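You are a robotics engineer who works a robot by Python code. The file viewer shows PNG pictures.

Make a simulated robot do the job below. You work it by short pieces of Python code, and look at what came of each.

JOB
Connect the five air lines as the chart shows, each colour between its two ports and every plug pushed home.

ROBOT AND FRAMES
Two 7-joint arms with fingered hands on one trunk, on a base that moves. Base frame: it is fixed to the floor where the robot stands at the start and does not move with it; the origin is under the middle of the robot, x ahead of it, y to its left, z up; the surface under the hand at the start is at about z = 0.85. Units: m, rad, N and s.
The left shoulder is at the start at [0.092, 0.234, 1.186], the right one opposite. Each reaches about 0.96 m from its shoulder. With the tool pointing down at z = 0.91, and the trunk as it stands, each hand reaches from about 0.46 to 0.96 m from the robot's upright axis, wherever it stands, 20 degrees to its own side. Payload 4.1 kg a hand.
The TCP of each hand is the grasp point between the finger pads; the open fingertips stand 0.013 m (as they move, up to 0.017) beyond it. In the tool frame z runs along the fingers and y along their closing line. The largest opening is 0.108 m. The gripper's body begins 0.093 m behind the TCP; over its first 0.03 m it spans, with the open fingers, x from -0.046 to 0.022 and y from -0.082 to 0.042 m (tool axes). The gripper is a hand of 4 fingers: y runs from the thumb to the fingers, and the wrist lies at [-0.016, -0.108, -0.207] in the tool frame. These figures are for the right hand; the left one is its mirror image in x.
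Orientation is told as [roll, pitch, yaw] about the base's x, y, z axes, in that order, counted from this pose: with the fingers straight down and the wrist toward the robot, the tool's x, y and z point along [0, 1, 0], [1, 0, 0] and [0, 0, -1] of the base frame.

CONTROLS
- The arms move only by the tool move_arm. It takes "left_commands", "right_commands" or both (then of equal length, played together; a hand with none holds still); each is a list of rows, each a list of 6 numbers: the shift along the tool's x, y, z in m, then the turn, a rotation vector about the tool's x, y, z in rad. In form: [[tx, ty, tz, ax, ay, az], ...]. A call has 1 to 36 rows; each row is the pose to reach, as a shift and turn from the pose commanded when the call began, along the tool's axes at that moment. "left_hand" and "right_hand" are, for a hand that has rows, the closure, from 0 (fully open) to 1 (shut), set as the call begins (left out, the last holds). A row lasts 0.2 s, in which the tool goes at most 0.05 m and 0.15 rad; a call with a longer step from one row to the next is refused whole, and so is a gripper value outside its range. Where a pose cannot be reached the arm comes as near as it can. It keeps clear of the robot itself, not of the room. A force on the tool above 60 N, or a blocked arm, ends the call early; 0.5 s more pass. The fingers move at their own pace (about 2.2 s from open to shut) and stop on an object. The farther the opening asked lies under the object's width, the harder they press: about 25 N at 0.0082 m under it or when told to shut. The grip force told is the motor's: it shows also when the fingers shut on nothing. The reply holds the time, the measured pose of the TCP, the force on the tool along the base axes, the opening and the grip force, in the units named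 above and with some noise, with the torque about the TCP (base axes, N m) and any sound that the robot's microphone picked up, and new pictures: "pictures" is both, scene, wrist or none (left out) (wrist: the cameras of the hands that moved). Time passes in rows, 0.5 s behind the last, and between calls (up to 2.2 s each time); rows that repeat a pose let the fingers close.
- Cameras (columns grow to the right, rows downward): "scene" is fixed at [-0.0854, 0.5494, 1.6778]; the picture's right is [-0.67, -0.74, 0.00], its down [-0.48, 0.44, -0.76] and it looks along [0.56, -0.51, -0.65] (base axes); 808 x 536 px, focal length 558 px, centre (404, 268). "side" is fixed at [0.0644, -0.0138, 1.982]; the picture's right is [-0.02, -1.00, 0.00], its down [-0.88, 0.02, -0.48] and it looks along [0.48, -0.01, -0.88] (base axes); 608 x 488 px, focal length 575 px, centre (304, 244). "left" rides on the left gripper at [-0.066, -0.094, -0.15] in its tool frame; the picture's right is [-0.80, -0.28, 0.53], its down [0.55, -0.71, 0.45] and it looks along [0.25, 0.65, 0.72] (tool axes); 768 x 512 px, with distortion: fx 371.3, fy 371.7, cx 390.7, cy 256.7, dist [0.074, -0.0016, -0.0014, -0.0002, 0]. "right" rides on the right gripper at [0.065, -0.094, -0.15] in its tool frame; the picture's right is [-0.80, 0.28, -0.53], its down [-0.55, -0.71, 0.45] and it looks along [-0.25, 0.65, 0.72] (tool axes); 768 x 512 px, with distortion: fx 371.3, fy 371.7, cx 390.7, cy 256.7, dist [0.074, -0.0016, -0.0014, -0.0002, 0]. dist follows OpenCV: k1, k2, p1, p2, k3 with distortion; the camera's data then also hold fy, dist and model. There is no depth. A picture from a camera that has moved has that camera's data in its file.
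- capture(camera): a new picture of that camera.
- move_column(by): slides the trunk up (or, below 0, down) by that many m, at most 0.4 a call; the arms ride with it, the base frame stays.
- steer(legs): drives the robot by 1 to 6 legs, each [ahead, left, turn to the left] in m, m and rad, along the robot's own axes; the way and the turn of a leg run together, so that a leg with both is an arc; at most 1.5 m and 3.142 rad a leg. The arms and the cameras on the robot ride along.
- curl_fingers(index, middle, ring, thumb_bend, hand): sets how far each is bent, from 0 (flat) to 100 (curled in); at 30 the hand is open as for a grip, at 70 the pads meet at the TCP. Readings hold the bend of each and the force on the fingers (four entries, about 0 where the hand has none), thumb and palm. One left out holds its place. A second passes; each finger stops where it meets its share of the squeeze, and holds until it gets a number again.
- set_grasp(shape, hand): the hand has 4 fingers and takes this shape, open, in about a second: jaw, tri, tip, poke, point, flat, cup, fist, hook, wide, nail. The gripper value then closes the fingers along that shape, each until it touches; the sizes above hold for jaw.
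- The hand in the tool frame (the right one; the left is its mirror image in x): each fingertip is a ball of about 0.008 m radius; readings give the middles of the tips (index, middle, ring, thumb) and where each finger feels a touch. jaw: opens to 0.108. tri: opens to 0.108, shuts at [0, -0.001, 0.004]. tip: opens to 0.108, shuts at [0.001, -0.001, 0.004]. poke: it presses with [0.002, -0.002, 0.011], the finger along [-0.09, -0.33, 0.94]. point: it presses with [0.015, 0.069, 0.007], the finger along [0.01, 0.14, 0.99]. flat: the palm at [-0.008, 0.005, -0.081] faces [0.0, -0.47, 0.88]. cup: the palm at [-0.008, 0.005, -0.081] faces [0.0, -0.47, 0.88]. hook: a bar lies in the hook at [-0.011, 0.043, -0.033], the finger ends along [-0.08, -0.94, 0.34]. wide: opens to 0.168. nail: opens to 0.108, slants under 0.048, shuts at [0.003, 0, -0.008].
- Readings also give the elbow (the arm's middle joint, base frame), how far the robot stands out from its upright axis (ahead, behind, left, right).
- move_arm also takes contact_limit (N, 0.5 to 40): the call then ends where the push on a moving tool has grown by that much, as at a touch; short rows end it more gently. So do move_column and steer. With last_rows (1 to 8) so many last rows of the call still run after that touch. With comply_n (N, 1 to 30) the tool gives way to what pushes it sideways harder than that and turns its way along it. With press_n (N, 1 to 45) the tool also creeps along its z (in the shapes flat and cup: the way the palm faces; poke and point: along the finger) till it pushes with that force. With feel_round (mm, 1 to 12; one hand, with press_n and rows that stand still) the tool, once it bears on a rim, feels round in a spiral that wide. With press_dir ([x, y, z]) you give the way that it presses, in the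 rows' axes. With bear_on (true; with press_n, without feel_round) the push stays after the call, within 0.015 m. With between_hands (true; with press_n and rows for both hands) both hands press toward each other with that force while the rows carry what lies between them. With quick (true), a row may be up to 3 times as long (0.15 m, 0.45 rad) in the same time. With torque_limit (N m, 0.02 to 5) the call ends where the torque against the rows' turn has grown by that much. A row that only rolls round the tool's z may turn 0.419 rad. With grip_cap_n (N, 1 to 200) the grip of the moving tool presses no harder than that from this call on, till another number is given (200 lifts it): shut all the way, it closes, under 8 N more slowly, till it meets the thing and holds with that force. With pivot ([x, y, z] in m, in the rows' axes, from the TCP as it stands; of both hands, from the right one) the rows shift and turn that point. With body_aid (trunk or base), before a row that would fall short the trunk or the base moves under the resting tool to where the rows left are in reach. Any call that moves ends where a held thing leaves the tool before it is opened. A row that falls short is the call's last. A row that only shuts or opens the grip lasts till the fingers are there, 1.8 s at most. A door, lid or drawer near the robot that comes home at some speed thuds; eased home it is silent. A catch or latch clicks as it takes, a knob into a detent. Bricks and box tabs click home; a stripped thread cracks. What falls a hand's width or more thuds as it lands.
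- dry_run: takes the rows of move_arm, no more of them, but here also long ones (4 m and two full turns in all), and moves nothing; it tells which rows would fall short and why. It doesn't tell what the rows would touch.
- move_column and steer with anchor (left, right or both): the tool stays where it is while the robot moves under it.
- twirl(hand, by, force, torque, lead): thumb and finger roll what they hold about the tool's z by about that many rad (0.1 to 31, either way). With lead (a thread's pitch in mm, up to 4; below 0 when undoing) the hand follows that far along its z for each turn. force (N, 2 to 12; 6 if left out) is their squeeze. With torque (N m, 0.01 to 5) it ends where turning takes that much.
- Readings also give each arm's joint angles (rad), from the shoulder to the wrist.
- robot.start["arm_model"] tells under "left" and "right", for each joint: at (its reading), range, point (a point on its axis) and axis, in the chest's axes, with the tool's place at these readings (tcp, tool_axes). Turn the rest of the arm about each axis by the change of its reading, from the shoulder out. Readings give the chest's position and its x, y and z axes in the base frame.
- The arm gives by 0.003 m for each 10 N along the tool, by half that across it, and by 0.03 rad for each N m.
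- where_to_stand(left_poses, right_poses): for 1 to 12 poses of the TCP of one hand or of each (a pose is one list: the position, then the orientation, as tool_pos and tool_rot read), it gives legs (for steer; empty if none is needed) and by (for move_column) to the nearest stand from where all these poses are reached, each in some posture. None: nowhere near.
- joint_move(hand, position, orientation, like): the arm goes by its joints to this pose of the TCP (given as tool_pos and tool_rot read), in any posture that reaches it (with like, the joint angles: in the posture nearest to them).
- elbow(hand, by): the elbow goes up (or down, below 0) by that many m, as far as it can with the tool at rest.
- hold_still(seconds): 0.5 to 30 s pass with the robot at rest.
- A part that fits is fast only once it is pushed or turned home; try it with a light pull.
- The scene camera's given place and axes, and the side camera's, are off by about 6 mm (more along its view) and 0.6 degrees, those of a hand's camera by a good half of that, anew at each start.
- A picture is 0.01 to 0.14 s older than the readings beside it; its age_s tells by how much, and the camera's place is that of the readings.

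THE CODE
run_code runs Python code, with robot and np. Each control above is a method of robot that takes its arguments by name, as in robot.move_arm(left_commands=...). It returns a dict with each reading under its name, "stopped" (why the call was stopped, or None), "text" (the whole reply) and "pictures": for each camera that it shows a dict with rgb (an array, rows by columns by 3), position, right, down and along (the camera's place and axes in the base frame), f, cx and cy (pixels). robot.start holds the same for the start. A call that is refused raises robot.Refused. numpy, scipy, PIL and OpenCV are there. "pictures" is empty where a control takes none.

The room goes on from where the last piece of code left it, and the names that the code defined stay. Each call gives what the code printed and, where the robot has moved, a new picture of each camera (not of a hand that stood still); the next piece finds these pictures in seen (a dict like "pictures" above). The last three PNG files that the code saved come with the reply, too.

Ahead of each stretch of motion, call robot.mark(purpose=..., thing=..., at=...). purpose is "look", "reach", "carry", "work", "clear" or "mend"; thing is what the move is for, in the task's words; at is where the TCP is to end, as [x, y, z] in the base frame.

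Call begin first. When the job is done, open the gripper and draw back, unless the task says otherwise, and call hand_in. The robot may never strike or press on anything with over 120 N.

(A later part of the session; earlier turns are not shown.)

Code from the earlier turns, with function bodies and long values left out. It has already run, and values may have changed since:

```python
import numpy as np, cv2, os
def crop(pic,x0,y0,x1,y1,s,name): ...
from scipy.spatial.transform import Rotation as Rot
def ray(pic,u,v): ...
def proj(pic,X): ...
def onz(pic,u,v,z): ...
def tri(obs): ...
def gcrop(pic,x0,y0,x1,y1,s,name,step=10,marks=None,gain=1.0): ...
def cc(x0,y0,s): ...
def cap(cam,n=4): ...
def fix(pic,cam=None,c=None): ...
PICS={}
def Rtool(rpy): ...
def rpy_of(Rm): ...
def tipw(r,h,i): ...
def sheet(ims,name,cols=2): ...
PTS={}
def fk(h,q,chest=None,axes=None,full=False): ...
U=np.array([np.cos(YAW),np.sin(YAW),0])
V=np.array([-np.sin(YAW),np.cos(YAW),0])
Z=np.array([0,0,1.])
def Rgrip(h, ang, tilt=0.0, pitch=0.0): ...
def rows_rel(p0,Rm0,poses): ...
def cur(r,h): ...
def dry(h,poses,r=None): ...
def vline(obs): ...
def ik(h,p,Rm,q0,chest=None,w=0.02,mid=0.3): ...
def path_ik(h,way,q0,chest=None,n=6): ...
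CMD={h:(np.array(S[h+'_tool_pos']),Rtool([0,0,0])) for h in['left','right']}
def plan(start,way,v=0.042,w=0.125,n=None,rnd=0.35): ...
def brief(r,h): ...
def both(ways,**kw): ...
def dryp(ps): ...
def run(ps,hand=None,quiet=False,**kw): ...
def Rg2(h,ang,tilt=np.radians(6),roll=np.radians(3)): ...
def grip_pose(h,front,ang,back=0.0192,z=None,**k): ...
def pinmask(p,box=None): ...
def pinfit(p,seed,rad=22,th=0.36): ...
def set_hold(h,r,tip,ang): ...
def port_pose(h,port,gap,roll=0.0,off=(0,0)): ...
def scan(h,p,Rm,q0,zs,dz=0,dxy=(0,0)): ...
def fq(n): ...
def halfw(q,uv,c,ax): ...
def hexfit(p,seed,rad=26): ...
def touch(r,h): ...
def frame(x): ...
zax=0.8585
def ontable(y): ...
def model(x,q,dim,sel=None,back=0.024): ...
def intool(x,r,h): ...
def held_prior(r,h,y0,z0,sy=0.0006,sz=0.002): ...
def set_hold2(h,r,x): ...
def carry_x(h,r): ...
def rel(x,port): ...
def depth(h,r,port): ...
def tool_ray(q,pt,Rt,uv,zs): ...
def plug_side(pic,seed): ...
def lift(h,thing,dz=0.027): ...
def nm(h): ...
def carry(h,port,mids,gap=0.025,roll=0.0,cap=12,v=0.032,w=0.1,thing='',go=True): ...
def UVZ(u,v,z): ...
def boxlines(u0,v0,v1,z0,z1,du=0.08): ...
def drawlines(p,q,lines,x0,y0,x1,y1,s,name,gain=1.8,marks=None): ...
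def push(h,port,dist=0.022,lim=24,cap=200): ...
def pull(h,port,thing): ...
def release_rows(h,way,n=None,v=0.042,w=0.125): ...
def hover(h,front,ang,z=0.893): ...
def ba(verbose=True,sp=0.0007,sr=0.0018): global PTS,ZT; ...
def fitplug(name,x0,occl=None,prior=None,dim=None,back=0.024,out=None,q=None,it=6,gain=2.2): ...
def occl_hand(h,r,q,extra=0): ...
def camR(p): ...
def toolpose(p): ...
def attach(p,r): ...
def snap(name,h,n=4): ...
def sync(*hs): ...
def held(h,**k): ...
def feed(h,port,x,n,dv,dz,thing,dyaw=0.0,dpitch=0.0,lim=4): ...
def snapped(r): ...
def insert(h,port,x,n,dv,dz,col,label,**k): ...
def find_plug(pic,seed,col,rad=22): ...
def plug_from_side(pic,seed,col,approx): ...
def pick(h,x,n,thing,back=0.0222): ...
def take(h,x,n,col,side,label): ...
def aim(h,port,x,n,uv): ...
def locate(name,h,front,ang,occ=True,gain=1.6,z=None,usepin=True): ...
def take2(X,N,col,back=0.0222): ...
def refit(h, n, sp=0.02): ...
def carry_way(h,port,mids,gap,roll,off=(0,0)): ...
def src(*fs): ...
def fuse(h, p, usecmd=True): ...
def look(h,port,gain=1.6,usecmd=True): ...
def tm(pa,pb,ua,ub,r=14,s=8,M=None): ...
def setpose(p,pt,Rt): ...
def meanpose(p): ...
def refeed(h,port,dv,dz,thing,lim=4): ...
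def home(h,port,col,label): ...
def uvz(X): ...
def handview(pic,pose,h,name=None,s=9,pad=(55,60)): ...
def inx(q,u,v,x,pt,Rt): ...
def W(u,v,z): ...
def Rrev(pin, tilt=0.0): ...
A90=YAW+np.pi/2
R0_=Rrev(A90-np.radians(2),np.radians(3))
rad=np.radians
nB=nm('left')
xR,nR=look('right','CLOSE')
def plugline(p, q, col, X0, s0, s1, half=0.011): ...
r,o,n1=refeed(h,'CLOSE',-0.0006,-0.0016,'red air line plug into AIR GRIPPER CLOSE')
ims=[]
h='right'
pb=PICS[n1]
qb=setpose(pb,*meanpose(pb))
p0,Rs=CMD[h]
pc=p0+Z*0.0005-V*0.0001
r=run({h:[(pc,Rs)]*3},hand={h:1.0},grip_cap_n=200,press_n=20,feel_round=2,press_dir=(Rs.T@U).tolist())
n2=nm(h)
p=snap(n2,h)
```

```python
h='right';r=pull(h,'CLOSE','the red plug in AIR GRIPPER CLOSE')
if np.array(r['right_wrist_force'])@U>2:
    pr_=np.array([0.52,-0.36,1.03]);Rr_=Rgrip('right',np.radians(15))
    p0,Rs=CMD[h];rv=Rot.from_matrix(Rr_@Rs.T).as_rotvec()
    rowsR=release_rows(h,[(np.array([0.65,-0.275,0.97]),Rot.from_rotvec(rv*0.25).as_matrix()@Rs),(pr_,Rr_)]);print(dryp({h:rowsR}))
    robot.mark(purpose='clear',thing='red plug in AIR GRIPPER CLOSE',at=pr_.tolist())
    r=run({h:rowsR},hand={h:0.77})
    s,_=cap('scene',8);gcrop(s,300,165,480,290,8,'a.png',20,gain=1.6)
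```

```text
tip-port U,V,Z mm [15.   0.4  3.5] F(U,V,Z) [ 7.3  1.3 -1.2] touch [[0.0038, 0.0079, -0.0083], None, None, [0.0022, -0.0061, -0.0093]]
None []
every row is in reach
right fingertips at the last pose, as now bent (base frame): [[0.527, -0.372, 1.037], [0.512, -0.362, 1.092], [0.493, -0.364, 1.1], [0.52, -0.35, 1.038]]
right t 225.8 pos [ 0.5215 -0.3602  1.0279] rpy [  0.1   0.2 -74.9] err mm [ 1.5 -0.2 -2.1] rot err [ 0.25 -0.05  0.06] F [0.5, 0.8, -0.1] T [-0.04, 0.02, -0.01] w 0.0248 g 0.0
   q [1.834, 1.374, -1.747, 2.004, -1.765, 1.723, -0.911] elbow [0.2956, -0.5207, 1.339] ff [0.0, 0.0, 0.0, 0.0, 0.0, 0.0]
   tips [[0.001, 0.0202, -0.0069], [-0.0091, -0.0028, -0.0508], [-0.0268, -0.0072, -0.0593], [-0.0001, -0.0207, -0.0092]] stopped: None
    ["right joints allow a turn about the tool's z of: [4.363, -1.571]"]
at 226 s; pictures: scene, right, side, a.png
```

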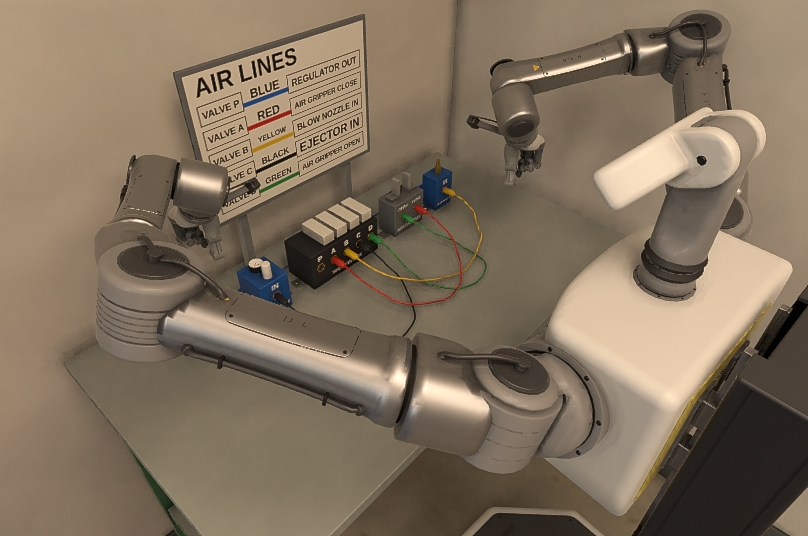

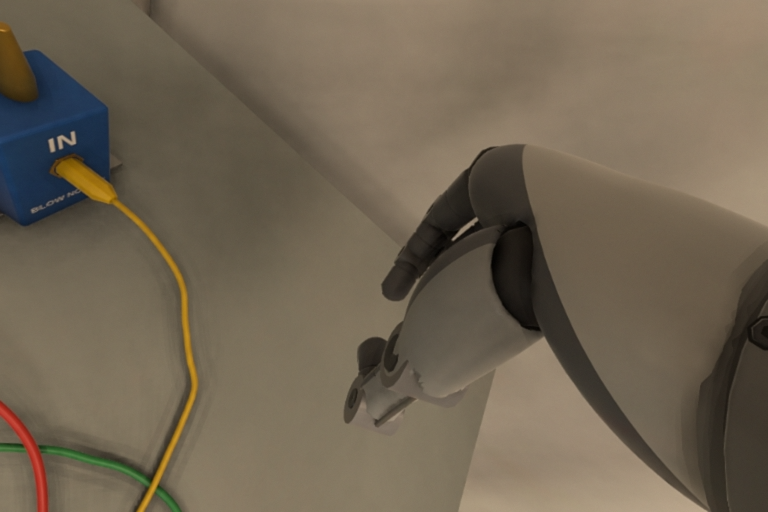

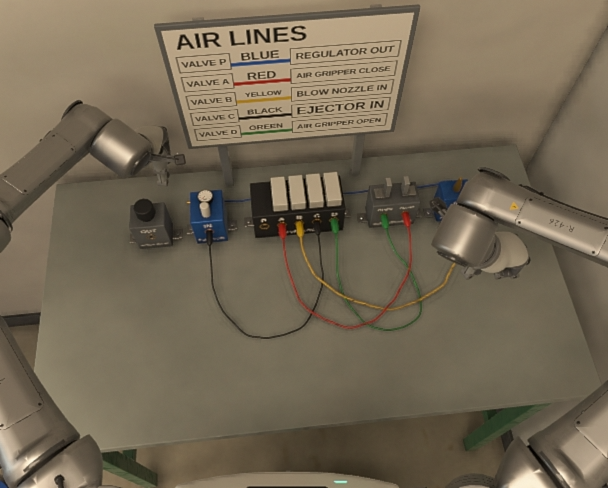

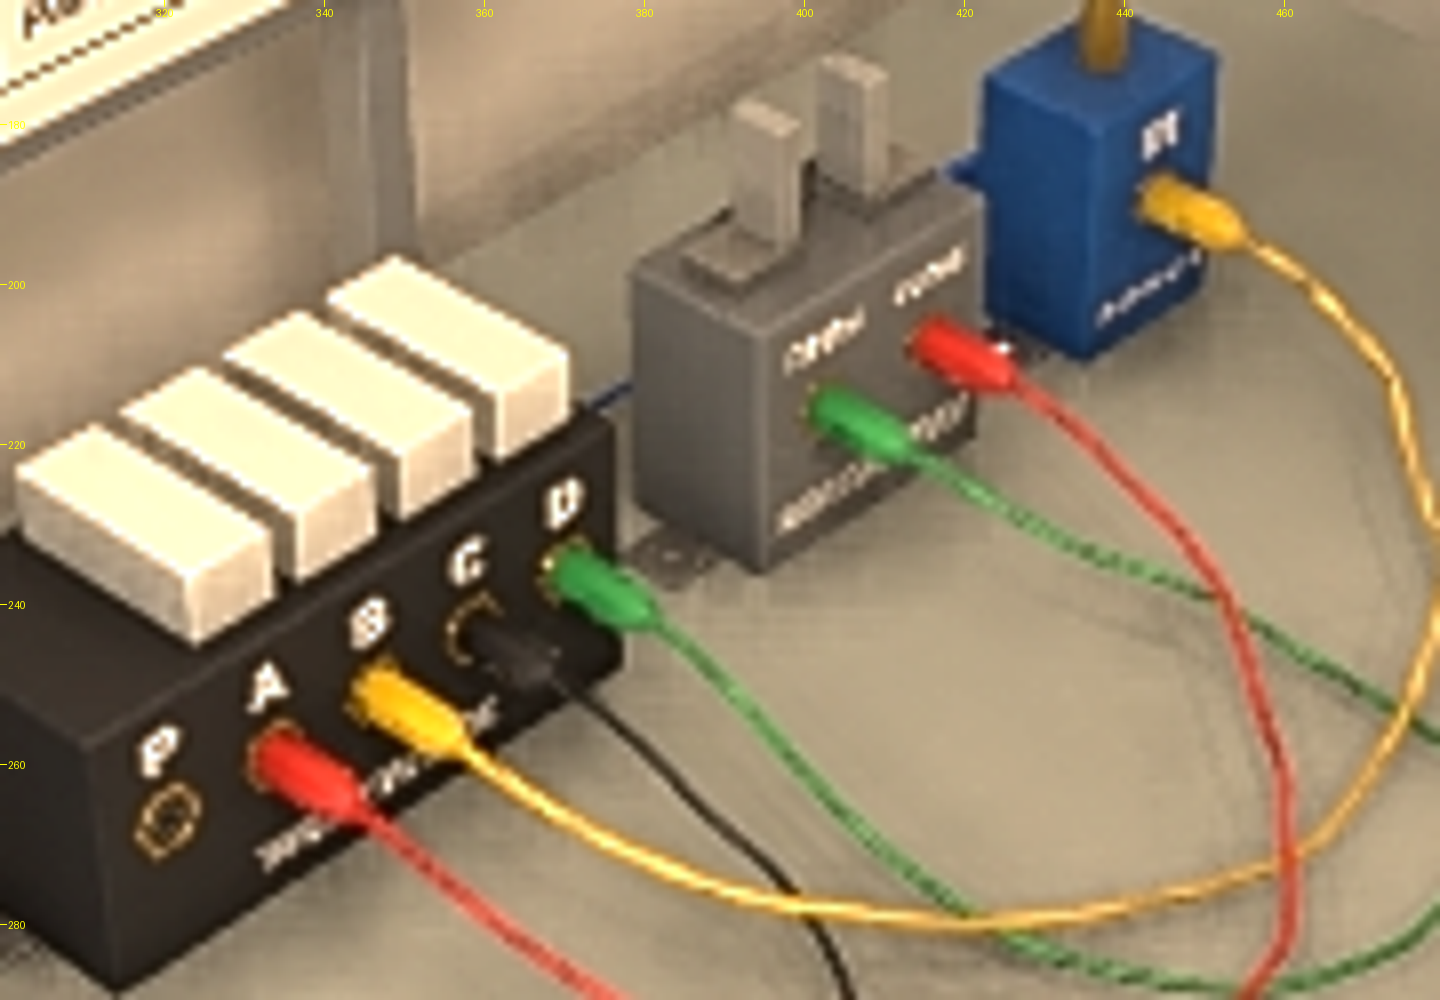

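```python
h='left';nB2=nm(h);p=snap(nB2,h,6);fuse(h,p);q=fix(p)
for k in (nB,nB2):
    pp=PICS[k];qq=fix(pp)
    c,d,l0,l1,_=pinfit(pp,(505,372),rad=20);print(k,c,d,l0,l1)
    e0,e1=onz(qq,*(c+d*l0),zax),onz(qq,*(c+d*l1),zax);print(uvz(e0).round(4),uvz(e1).round(4),'mid',uvz(onz(qq,*c,zax)).round(4))
    print('ej corner',uvz(onz(qq,513.7,369,0.942)).round(4),'body far corner',uvz(onz(qq,507.3,358.8,zax+0.0027)).round(4),uvz(onz(qq,537,342.7,zax+0.0027)).round(4))
    print('reg corner',uvz(onz(qq,446,456,0.942)).round(4))
gcrop(p,340,320,680,512,4,'a.png',20,gain=1.6)
base=[(W(0.806,0.167,0.851),R0_),(W(0.812,0.175,0.91),R0_),(W(0.815,0.30,0.92),Rrev(A90+0.1)),(W(0.76,0.41,0.92),Rrev(rad(135))),(np.array([0.55,0.49,0.93]),Rrev(rad(160))),(np.array([0.33,0.48,0.97]),Rrev(rad(165)))]
for t,pin in ((0,165),(-25,165),(-45,165),(-25,130),(0,120),(0,200),(-30,200)):
    up=[(np.array([0.34,0.47,1.15]),Rrev(rad((165+pin)/2),rad(t/2))),(np.array([0.35,0.43,1.28]),Rrev(rad(pin),rad(t))),(np.array([0.37,0.36,1.33]),Rrev(rad(pin),rad(t))),(np.array([0.38,0.28,1.33]),Rrev(rad(pin),rad(t)))]
    print(t,pin,dryp({h:base+up}).split('\n')[0])
```

```text
poses mm [[-0.1, -0.8, 0.3], [-0.3, 0.2, 0.6], [0.4, 0.6, -1.0]]
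L65 [504.3017 372.917 ] [-0.8954  0.4452] -8.250767223148918 8.302213152703706
[0.8078 0.1586 0.8585] [0.8084 0.1713 0.8585] mid [0.8081 0.1649 0.8585]
ej corner [0.7784 0.1499 0.942 ] body far corner [0.8152 0.1571 0.8612] [0.8149 0.1316 0.8612]
reg corner [0.7568 0.205  0.942 ]
L70 [504.251  372.6341] [-0.8953  0.4455] -8.0568386737654 8.272277590888686
[0.8081 0.1589 0.8585] [0.8086 0.1715 0.8585] mid [0.8083 0.1651 0.8585]
ej corner [0.7786 0.1501 0.942 ] body far corner [0.8153 0.1573 0.8612] [0.8149 0.1318 0.8612]
reg corner [0.7569 0.2053 0.942 ]
0 165 every row is in reach
-25 165 left hand would fall short: row 9, 10 (row 9: joint 2, 6 at its end (1 is at the shoulder); short by 0.066 m and 0.0 rad; another posture of the arm reaches the last pose; with body_aid the robot looks for a place from which the rows are in reach)
-45 165 left hand would fall short: row 8, 9, 10 (row 8: joint 2, 6 at its end (1 is at the shoulder); short by 0.042 m and 0.122 rad; another posture of the arm reaches the last pose; with body_aid the robot looks for a place from which the rows are in reach)
-25 130 left hand would fall short: row 10 (row 10: joint 2, 6 at its end (1 is at the shoulder); short by 0.01 m and 0.0 rad; another posture of the arm reaches the last pose; with body_aid the robot looks for a place from which the rows are in reach)
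0 120 every row is in reach
0 200 left hand would fall short: row 9, 10 (row 9: joint 2, 6 at its end (1 is at the shoulder); short by 0.057 m and 0.0 rad; another posture of the arm reaches the last pose; with body_aid the robot looks for a place from which the rows are in reach)
-30 200 left hand would fall short: row 8, 9, 10 (row 8: joint 2, 6 at its end (1 is at the shoulder); short by 0.049 m and 0.14 rad; another posture of the arm reaches the last pose; with body_aid the robot looks for a place from which the rows are in reach)
at 226 s; pictures: scene, side, a.png
```

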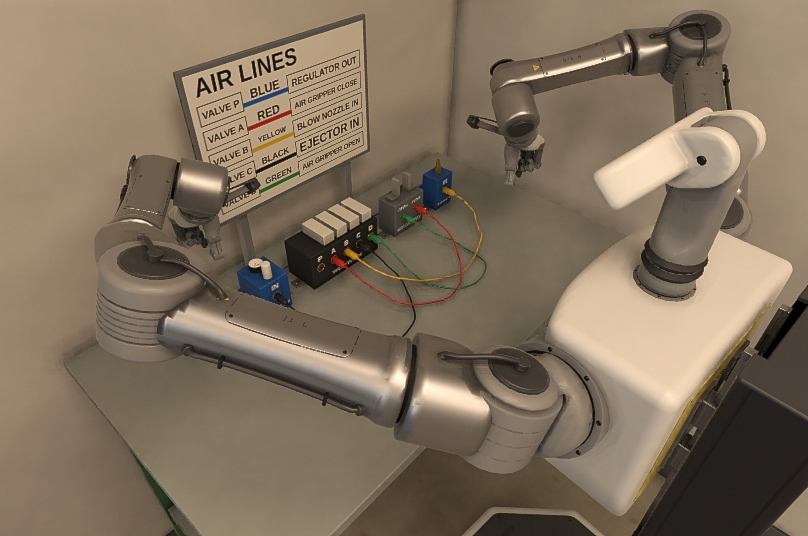

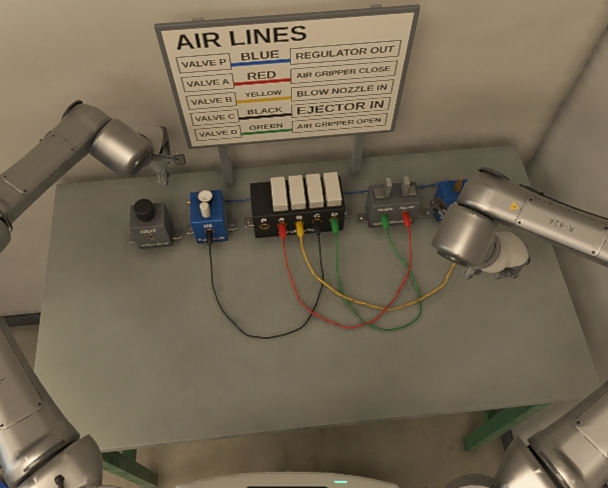

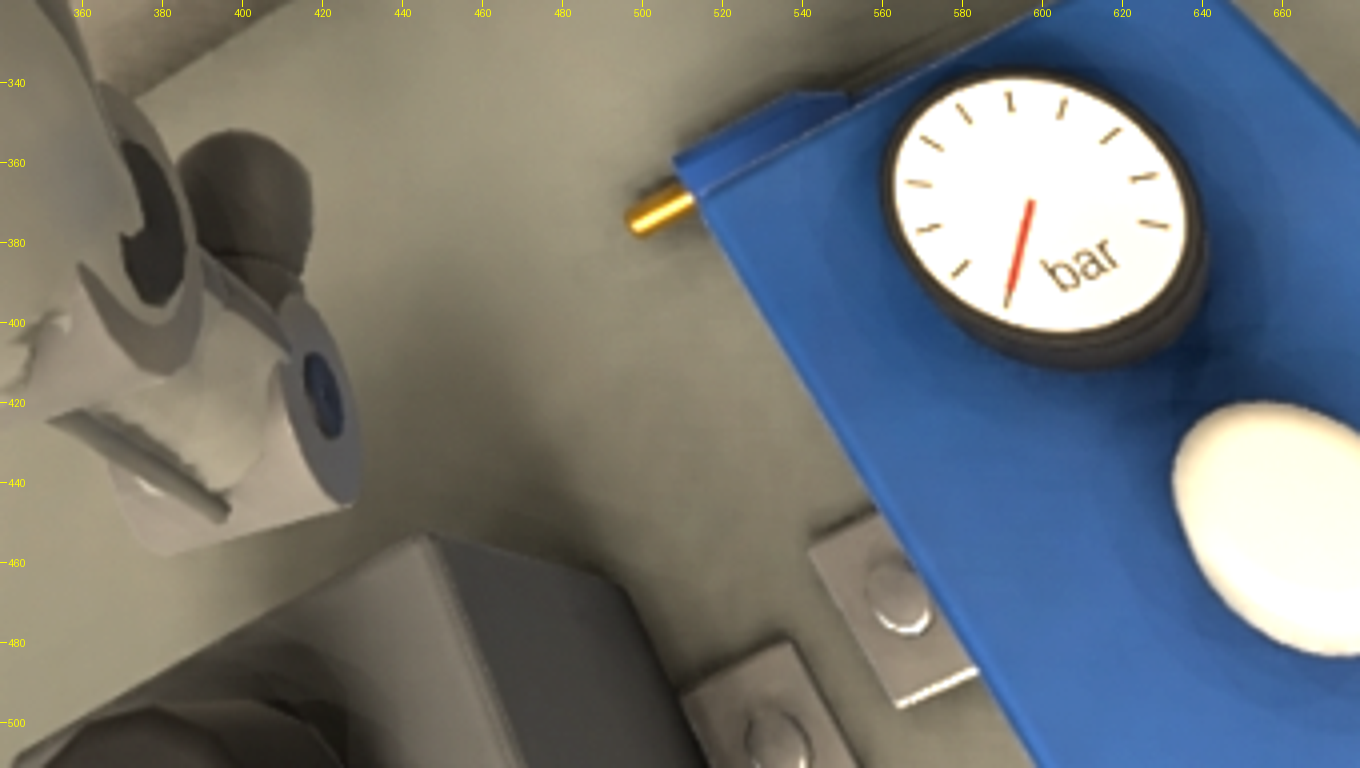

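```python
h='left';CMD[h]=cur(PICS[nB2]['r'],h)
pl=W(0.8095,0.171,0.885)
robot.mark(purpose='reach',thing='blue air line, left plug behind the ejector',at=pl.tolist())
r=run({h:plan(CMD[h],[(W(0.806,0.175,0.96),R0_),(pl,R0_)],v=0.012)},hand={h:0.84},contact_limit=4)
nB3=nm(h);p=snap(nB3,h,6);fuse(h,p);q=fix(p)
mk=[proj(q,W(0.8083,v,zax)) for v in (0.1716,0.1573)]+[proj(q,W(u,0.150,0.942)) for u in (0.7785,0.74,0.72)];print(mk)
gcrop(p,330,220,650,500,4,'a.png',20,marks=mk,gain=1.7)
```

```text
left t 231.3 pos [0.7909 0.2394 0.8862] rpy [-2.8  0.1  2.8] err mm [-1.2  0.3  1.2] rot err [ 0.25  0.07 -0.06] F [0.2, -0.9, 1.1] T [0.0, 0.05, 0.01] w 0.017 g 0.0
   q [1.484, 0.923, -1.665, 1.176, -1.754, 0.714, -2.327] elbow [0.4201, 0.4342, 1.2147] ff [0.1, 0.1, 0.0, 0.0, 0.0, 0.0]
   tips [[-0.0019, 0.0174, -0.0065], [0.0103, -0.0042, -0.0505], [0.0274, -0.0069, -0.0594], [-0.002, -0.0166, -0.0093]] stopped: None
    ["left joints allow a turn about the tool's z of: [0.349, -1.745]"]
poses mm [[0.9, 0.1, 1.1], [-1.0, 0.1, 0.1], [0.1, -0.2, -1.1]]
[array([423.158 , 358.0308]), array([445.8078, 344.3221]), array([398.8523, 329.9814]), array([452.7338, 466.8604]), array([498.2154, 583.0506])]
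at 231 s; pictures: scene, left, side, a.png
```

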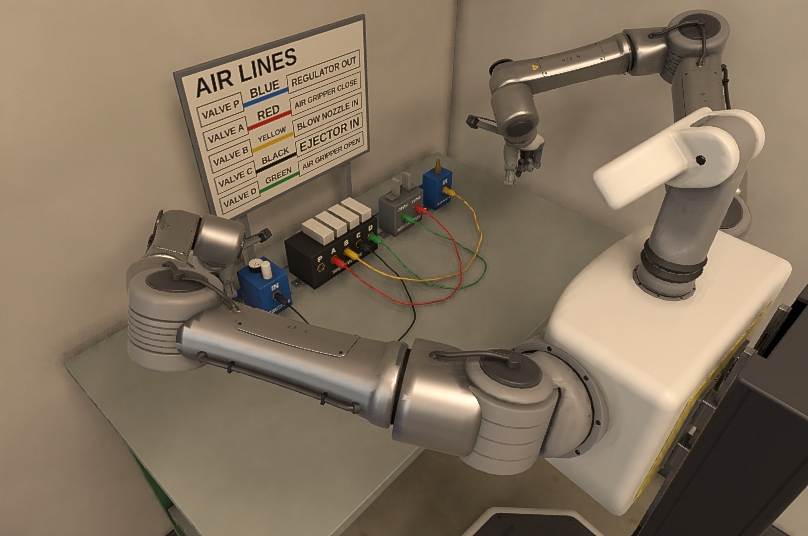

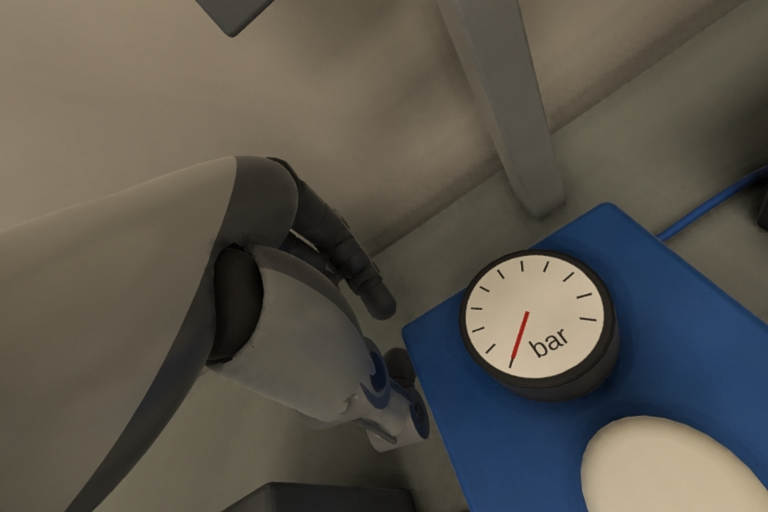

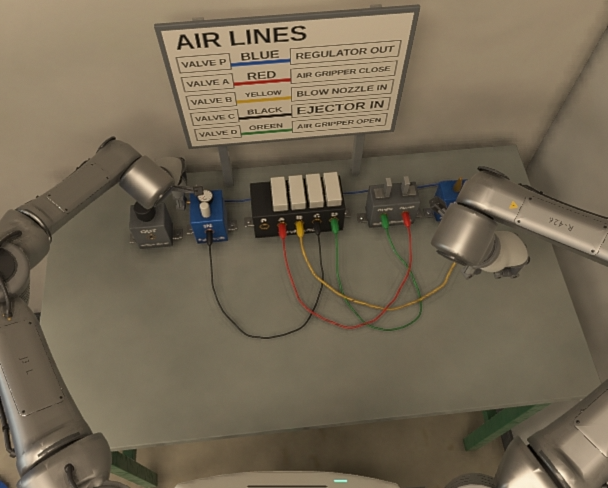

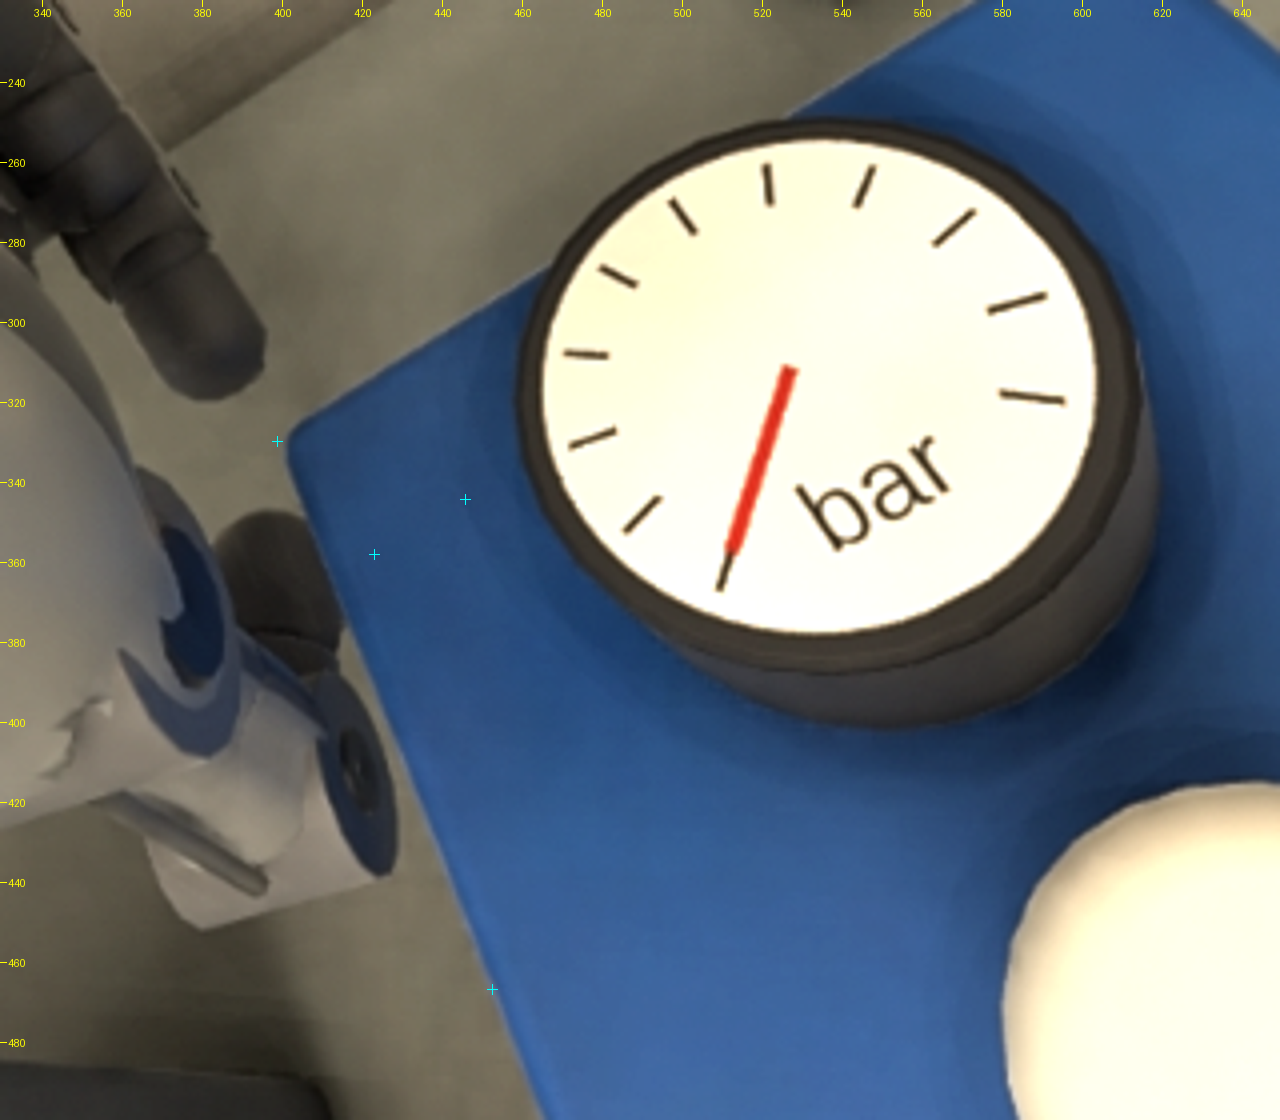

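```python
h='left';CMD[h]=cur(PICS[nB3]['r'],h)
pg=W(0.8092,0.1672,0.850)
robot.mark(purpose='reach',thing='blue air line, left plug behind the ejector',at=pg.tolist())
r=run({h:plan(CMD[h],[(W(0.8092,0.1678,0.868),R0_),(pg,R0_)],v=0.006)},contact_limit=2.5);print(uvz(cur(r,h)[0]))
if r['left_tool_pos'][2]<0.8545:
    r=run({h:[CMD[h]]*4},hand={h:1.0},press_n=3,grip_cap_n=6);print(touch(r,h),uvz(cur(r,h)[0]))
n=nm(h);p=snap(n,h,6);gcrop(p,280,150,768,500,3,'a.png',20,gain=1.7)
```

```text
left t 233.8 pos [0.7916 0.2354 0.8528] rpy [-3.7 -0.1  2.6] err mm [0. 0. 0.] rot err [-0.66 -0.15 -0.24] F [0.3, 1.4, 0.4] T [-0.08, -0.03, -0.04] w 0.0174 g 0.0
   q [1.433, 0.888, -1.669, 1.143, -1.785, 0.66, -2.306] elbow [0.4259, 0.4274, 1.1968] ff [0.6, 0.0, 0.1, 0.1, 1.4, 0.1]
   tips [[-0.0019, 0.0174, -0.0065], [0.0103, -0.0042, -0.0505], [0.0274, -0.0069, -0.0594], [-0.002, -0.0166, -0.0093]] stopped: stopped in row 8 (left hand): the force on the tool changed by as much as was asked; the commanded pose now lies on the row's line, as far along as the tool got
    ["left joints allow a turn about the tool's z of: [0.349, -1.571]", "stopped in row 8 (left hand): the force on the tool changed by as much as was asked; the commanded pose now lies on the row's line, as far along as the tool got"]
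[0.8087 0.1673 0.8528]
left t 235.9 pos [0.7921 0.2352 0.8524] rpy [-3.7 -0.1  2.7] err mm [0. 0. 0.] rot err [-0.72 -0.15 -0.18] F [1.3, 2.5, 4.3] T [-0.19, 0.04, -0.05] w 0.0004 g 5.5
   q [1.431, 0.885, -1.667, 1.14, -1.784, 0.658, -2.307] elbow [0.4237, 0.4247, 1.1942] ff [9.1, 0.0, 0.0, 0.0, 7.5, 0.0]
   tips [[-0.0032, 0.0078, -0.0073], [0.0088, -0.0034, -0.062], [0.0276, -0.0058, -0.0696], [-0.0014, -0.0085, -0.0091]] stopped: None
    ["left joints allow a turn about the tool's z of: [0.349, -1.571]"]
[[-0.0039, 0.0041, -0.0041], None, None, [-0.0014, -0.0023, -0.007]] [0.8092 0.1671 0.8524]
at 236 s; pictures: scene, left, side, a.png
```

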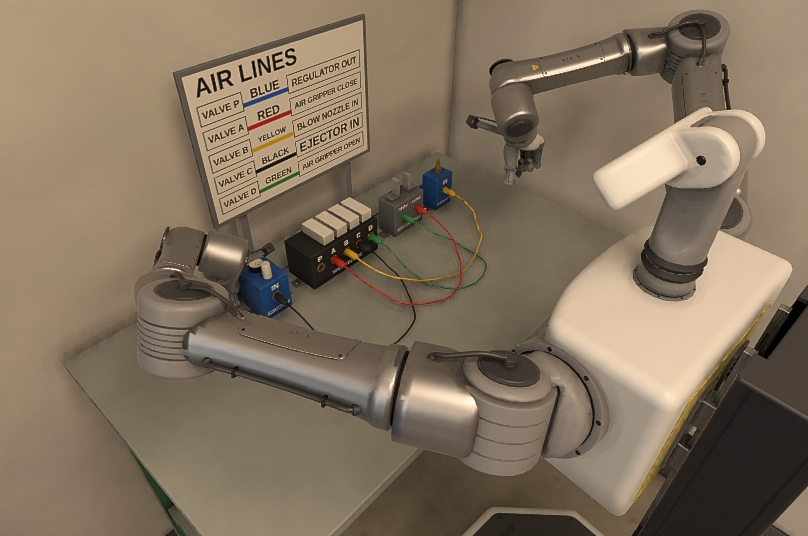

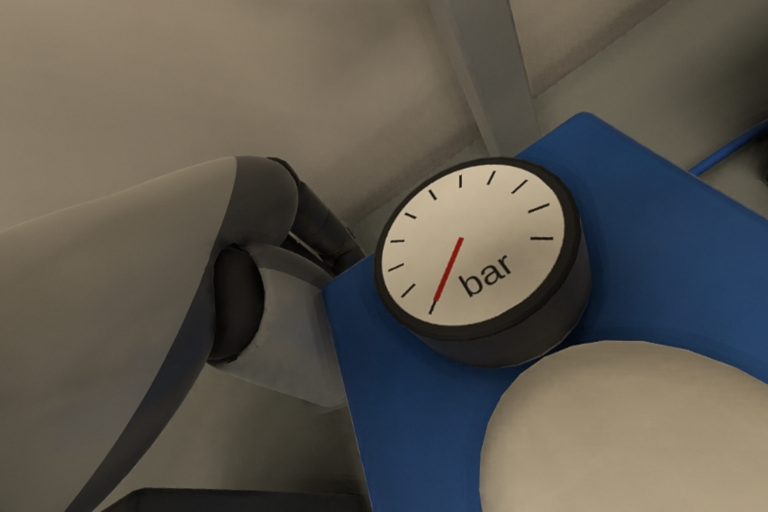

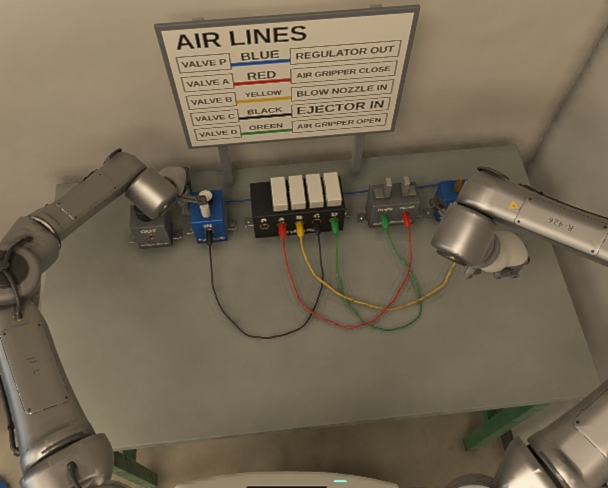

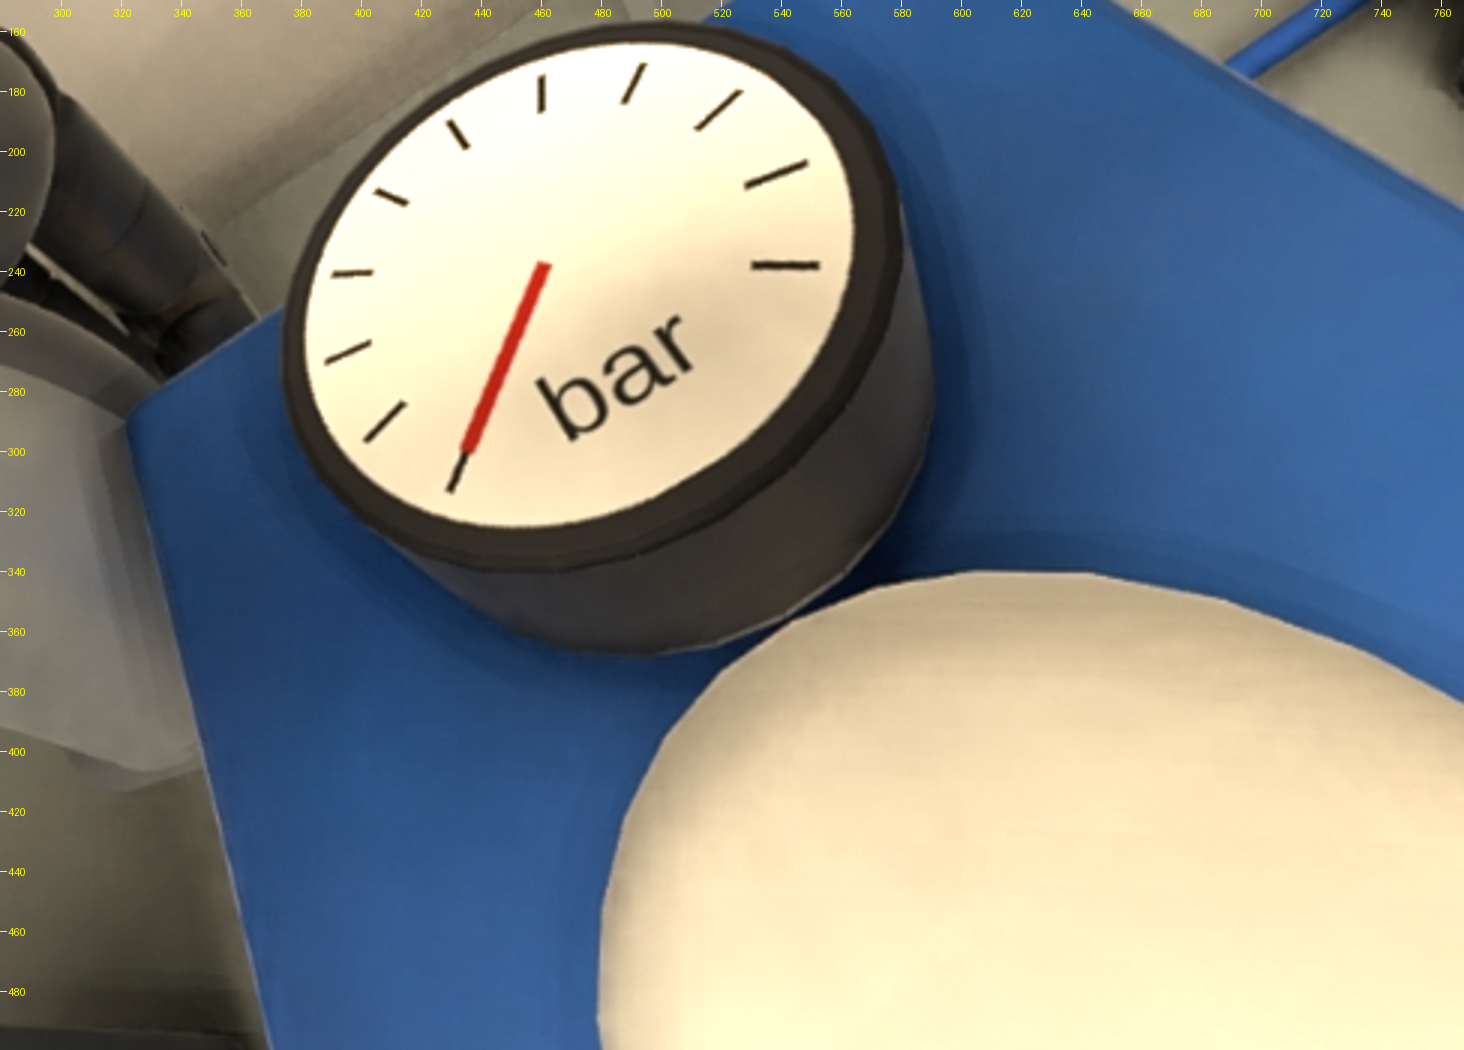

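```python
h='left';sync(h);p0,Rs=CMD[h];u0=uvz(p0)
rows=[(p0+Z*dz+V*dv+U*du,Rs) for du,dv,dz in [(0,0.001,0.003),(0.0005,0.002,0.009),(0.001,0.004,0.017),(0.002,0.006,0.027),(0.003,0.009,0.038),(0.004,0.012,0.049),(0.005,0.016,0.058),(0.0055,0.019,0.062)]]
robot.mark(purpose='carry',thing='blue air line out from behind the devices',at=rows[-1][0].tolist())
r=run({h:rows},contact_limit=8);print(touch(r,h),uvz(cur(r,h)[0]))
n=nm(h);p=snap(n,h,6);gcrop(p,340,250,560,400,6,'a.png',20,gain=1.9)
```

```text
left t 239.1 pos [0.7943 0.2545 0.9121] rpy [-3.3 -0.1  2.7] err mm [-2.4  0.  -1.6] rot err [0.38 0.01 0.03] F [0.6, 0.2, 0.5] T [0.02, 0.01, 0.03] w 0.0 g 3.1
   q [1.491, 0.962, -1.632, 1.173, -1.705, 0.733, -2.4] elbow [0.4105, 0.4424, 1.2235] ff [3.0, 0.0, 0.0, 0.0, 2.8, 0.0]
   tips [[-0.003, 0.0095, -0.0068], [0.0085, -0.0038, -0.0582], [0.028, -0.007, -0.0655], [-0.0018, -0.0076, -0.0071]] stopped: None
    ["left joints allow a turn about the tool's z of: [0.175, -1.571]"]
[[-0.0031, 0.0037, -0.0055], None, None, [-0.0013, -0.0026, -0.0055]] [0.813  0.1861 0.9121]
at 239 s; pictures: scene, left, side, a.png
```

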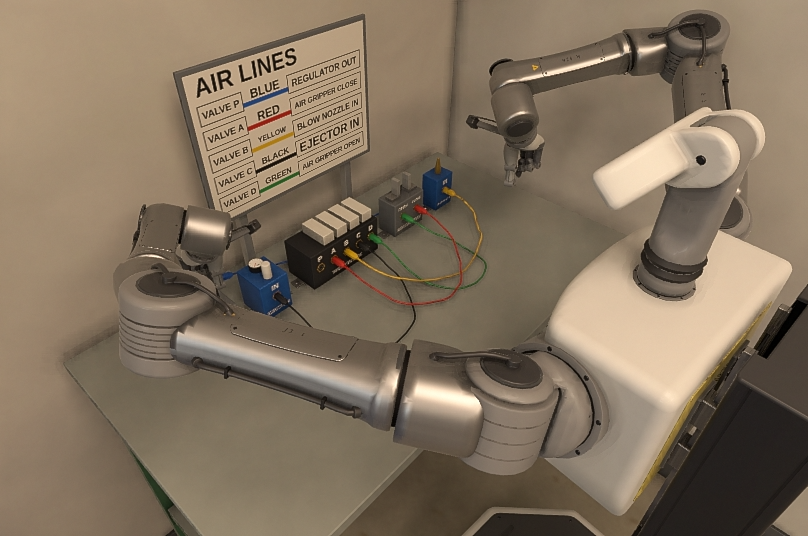

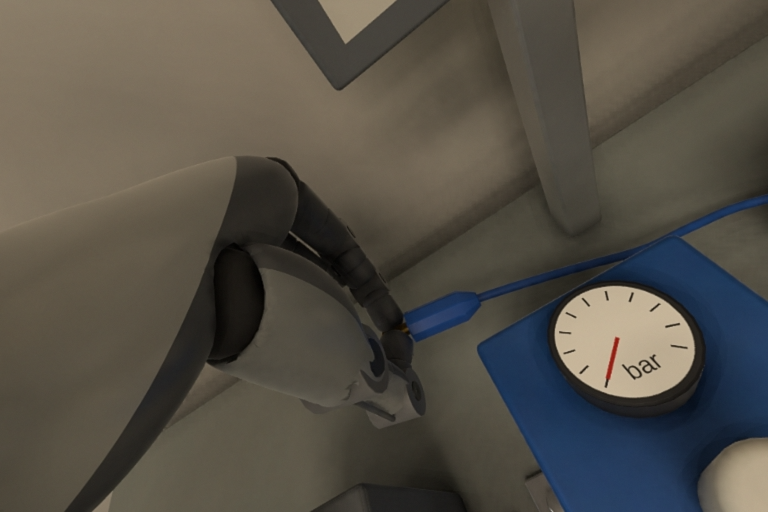

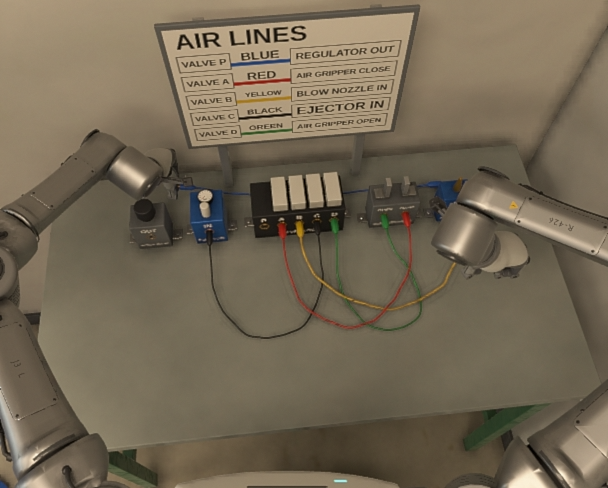

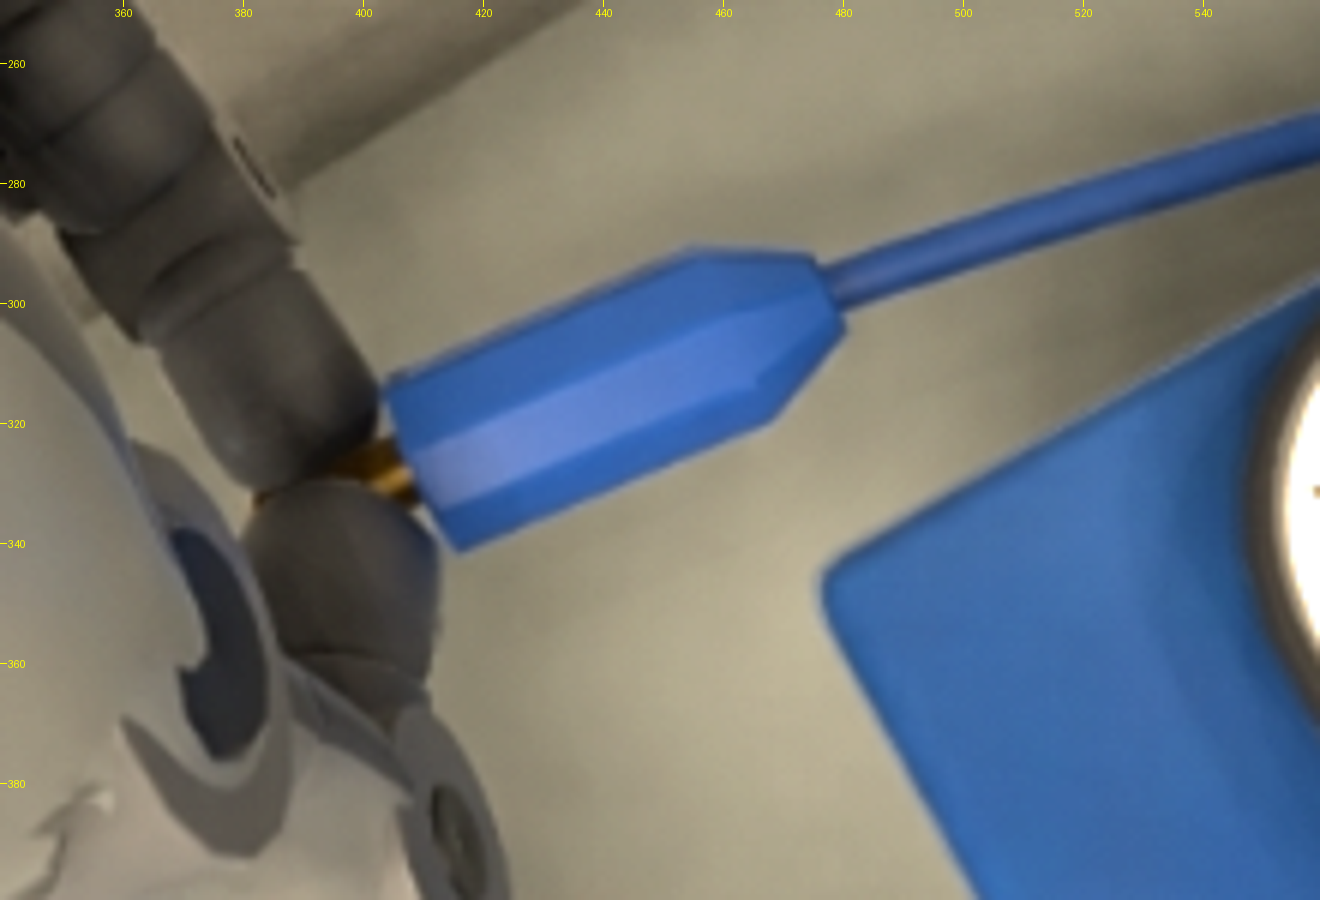

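```python
h='left';qd=fix(PICS['side6']);print([uvz(onz(qd,u,v,0.852)).round(3) for u,v in((57,184),(24,458),(250,440))])
sync(h);R1_=CMD[h][1]
way=[(W(0.816,0.30,0.912),Rrev(A90+rad(2),rad(2))),(W(0.795,0.385,0.902),Rrev(rad(122))),(W(0.70,0.43,0.888),Rrev(rad(152))),(W(0.52,0.435,0.875),Rrev(rad(170))),(W(0.42,0.432,0.860),Rrev(rad(172)))]
rows=plan(CMD[h],way,v=0.026,w=0.09);txt=dryp({h:rows});print(len(rows),txt)
if 'every row' in txt:
    robot.mark(purpose='carry',thing='blue air line out from behind the devices',at=rows[-1][0].tolist())
    r=run({h:rows});print(touch(r,h),uvz(cur(r,h)[0]))
    n=nm(h);p=snap(n,h,6);gcrop(p,340,250,560,400,6,'a.png',20,gain=1.9)
```

```text
[array([0.894, 0.473, 0.852]), array([0.28 , 0.475, 0.852]), array([0.267, 0.057, 0.852])]
28 every row is in reach
left fingertips at the last pose, as now bent (base frame): [[0.386, 0.474, 0.866], [0.372, 0.462, 0.917], [0.354, 0.462, 0.925], [0.383, 0.456, 0.868]]
left t 245.7 pos [0.3809 0.4634 0.8593] rpy [ 0.1  0.  82.2] err mm [-0.9 -2.7 -0.7] rot err [0.02 0.11 0.22] F [0.2, 0.2, -0.2] T [0.02, 0.01, 0.01] w 0.0004 g 3.0
   q [1.456, 1.611, -1.906, 2.279, -2.145, 1.511, -0.625] elbow [0.2193, 0.5851, 1.2715] ff [2.2, 0.0, 0.1, 0.0, 2.2, 0.0]
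   tips [[-0.0027, 0.0086, -0.0066], [0.0085, -0.0038, -0.0582], [0.0262, -0.0055, -0.0665], [-0.0019, -0.0091, -0.0095]] stopped: None
    ["left joints allow a turn about the tool's z of: [1.396, -5.236]"]
[[-0.0023, 0.003, -0.0049], None, None, [-0.002, -0.0027, -0.0057]] [0.4189 0.4294 0.8593]
at 246 s; pictures: scene, left, side, a.png
```

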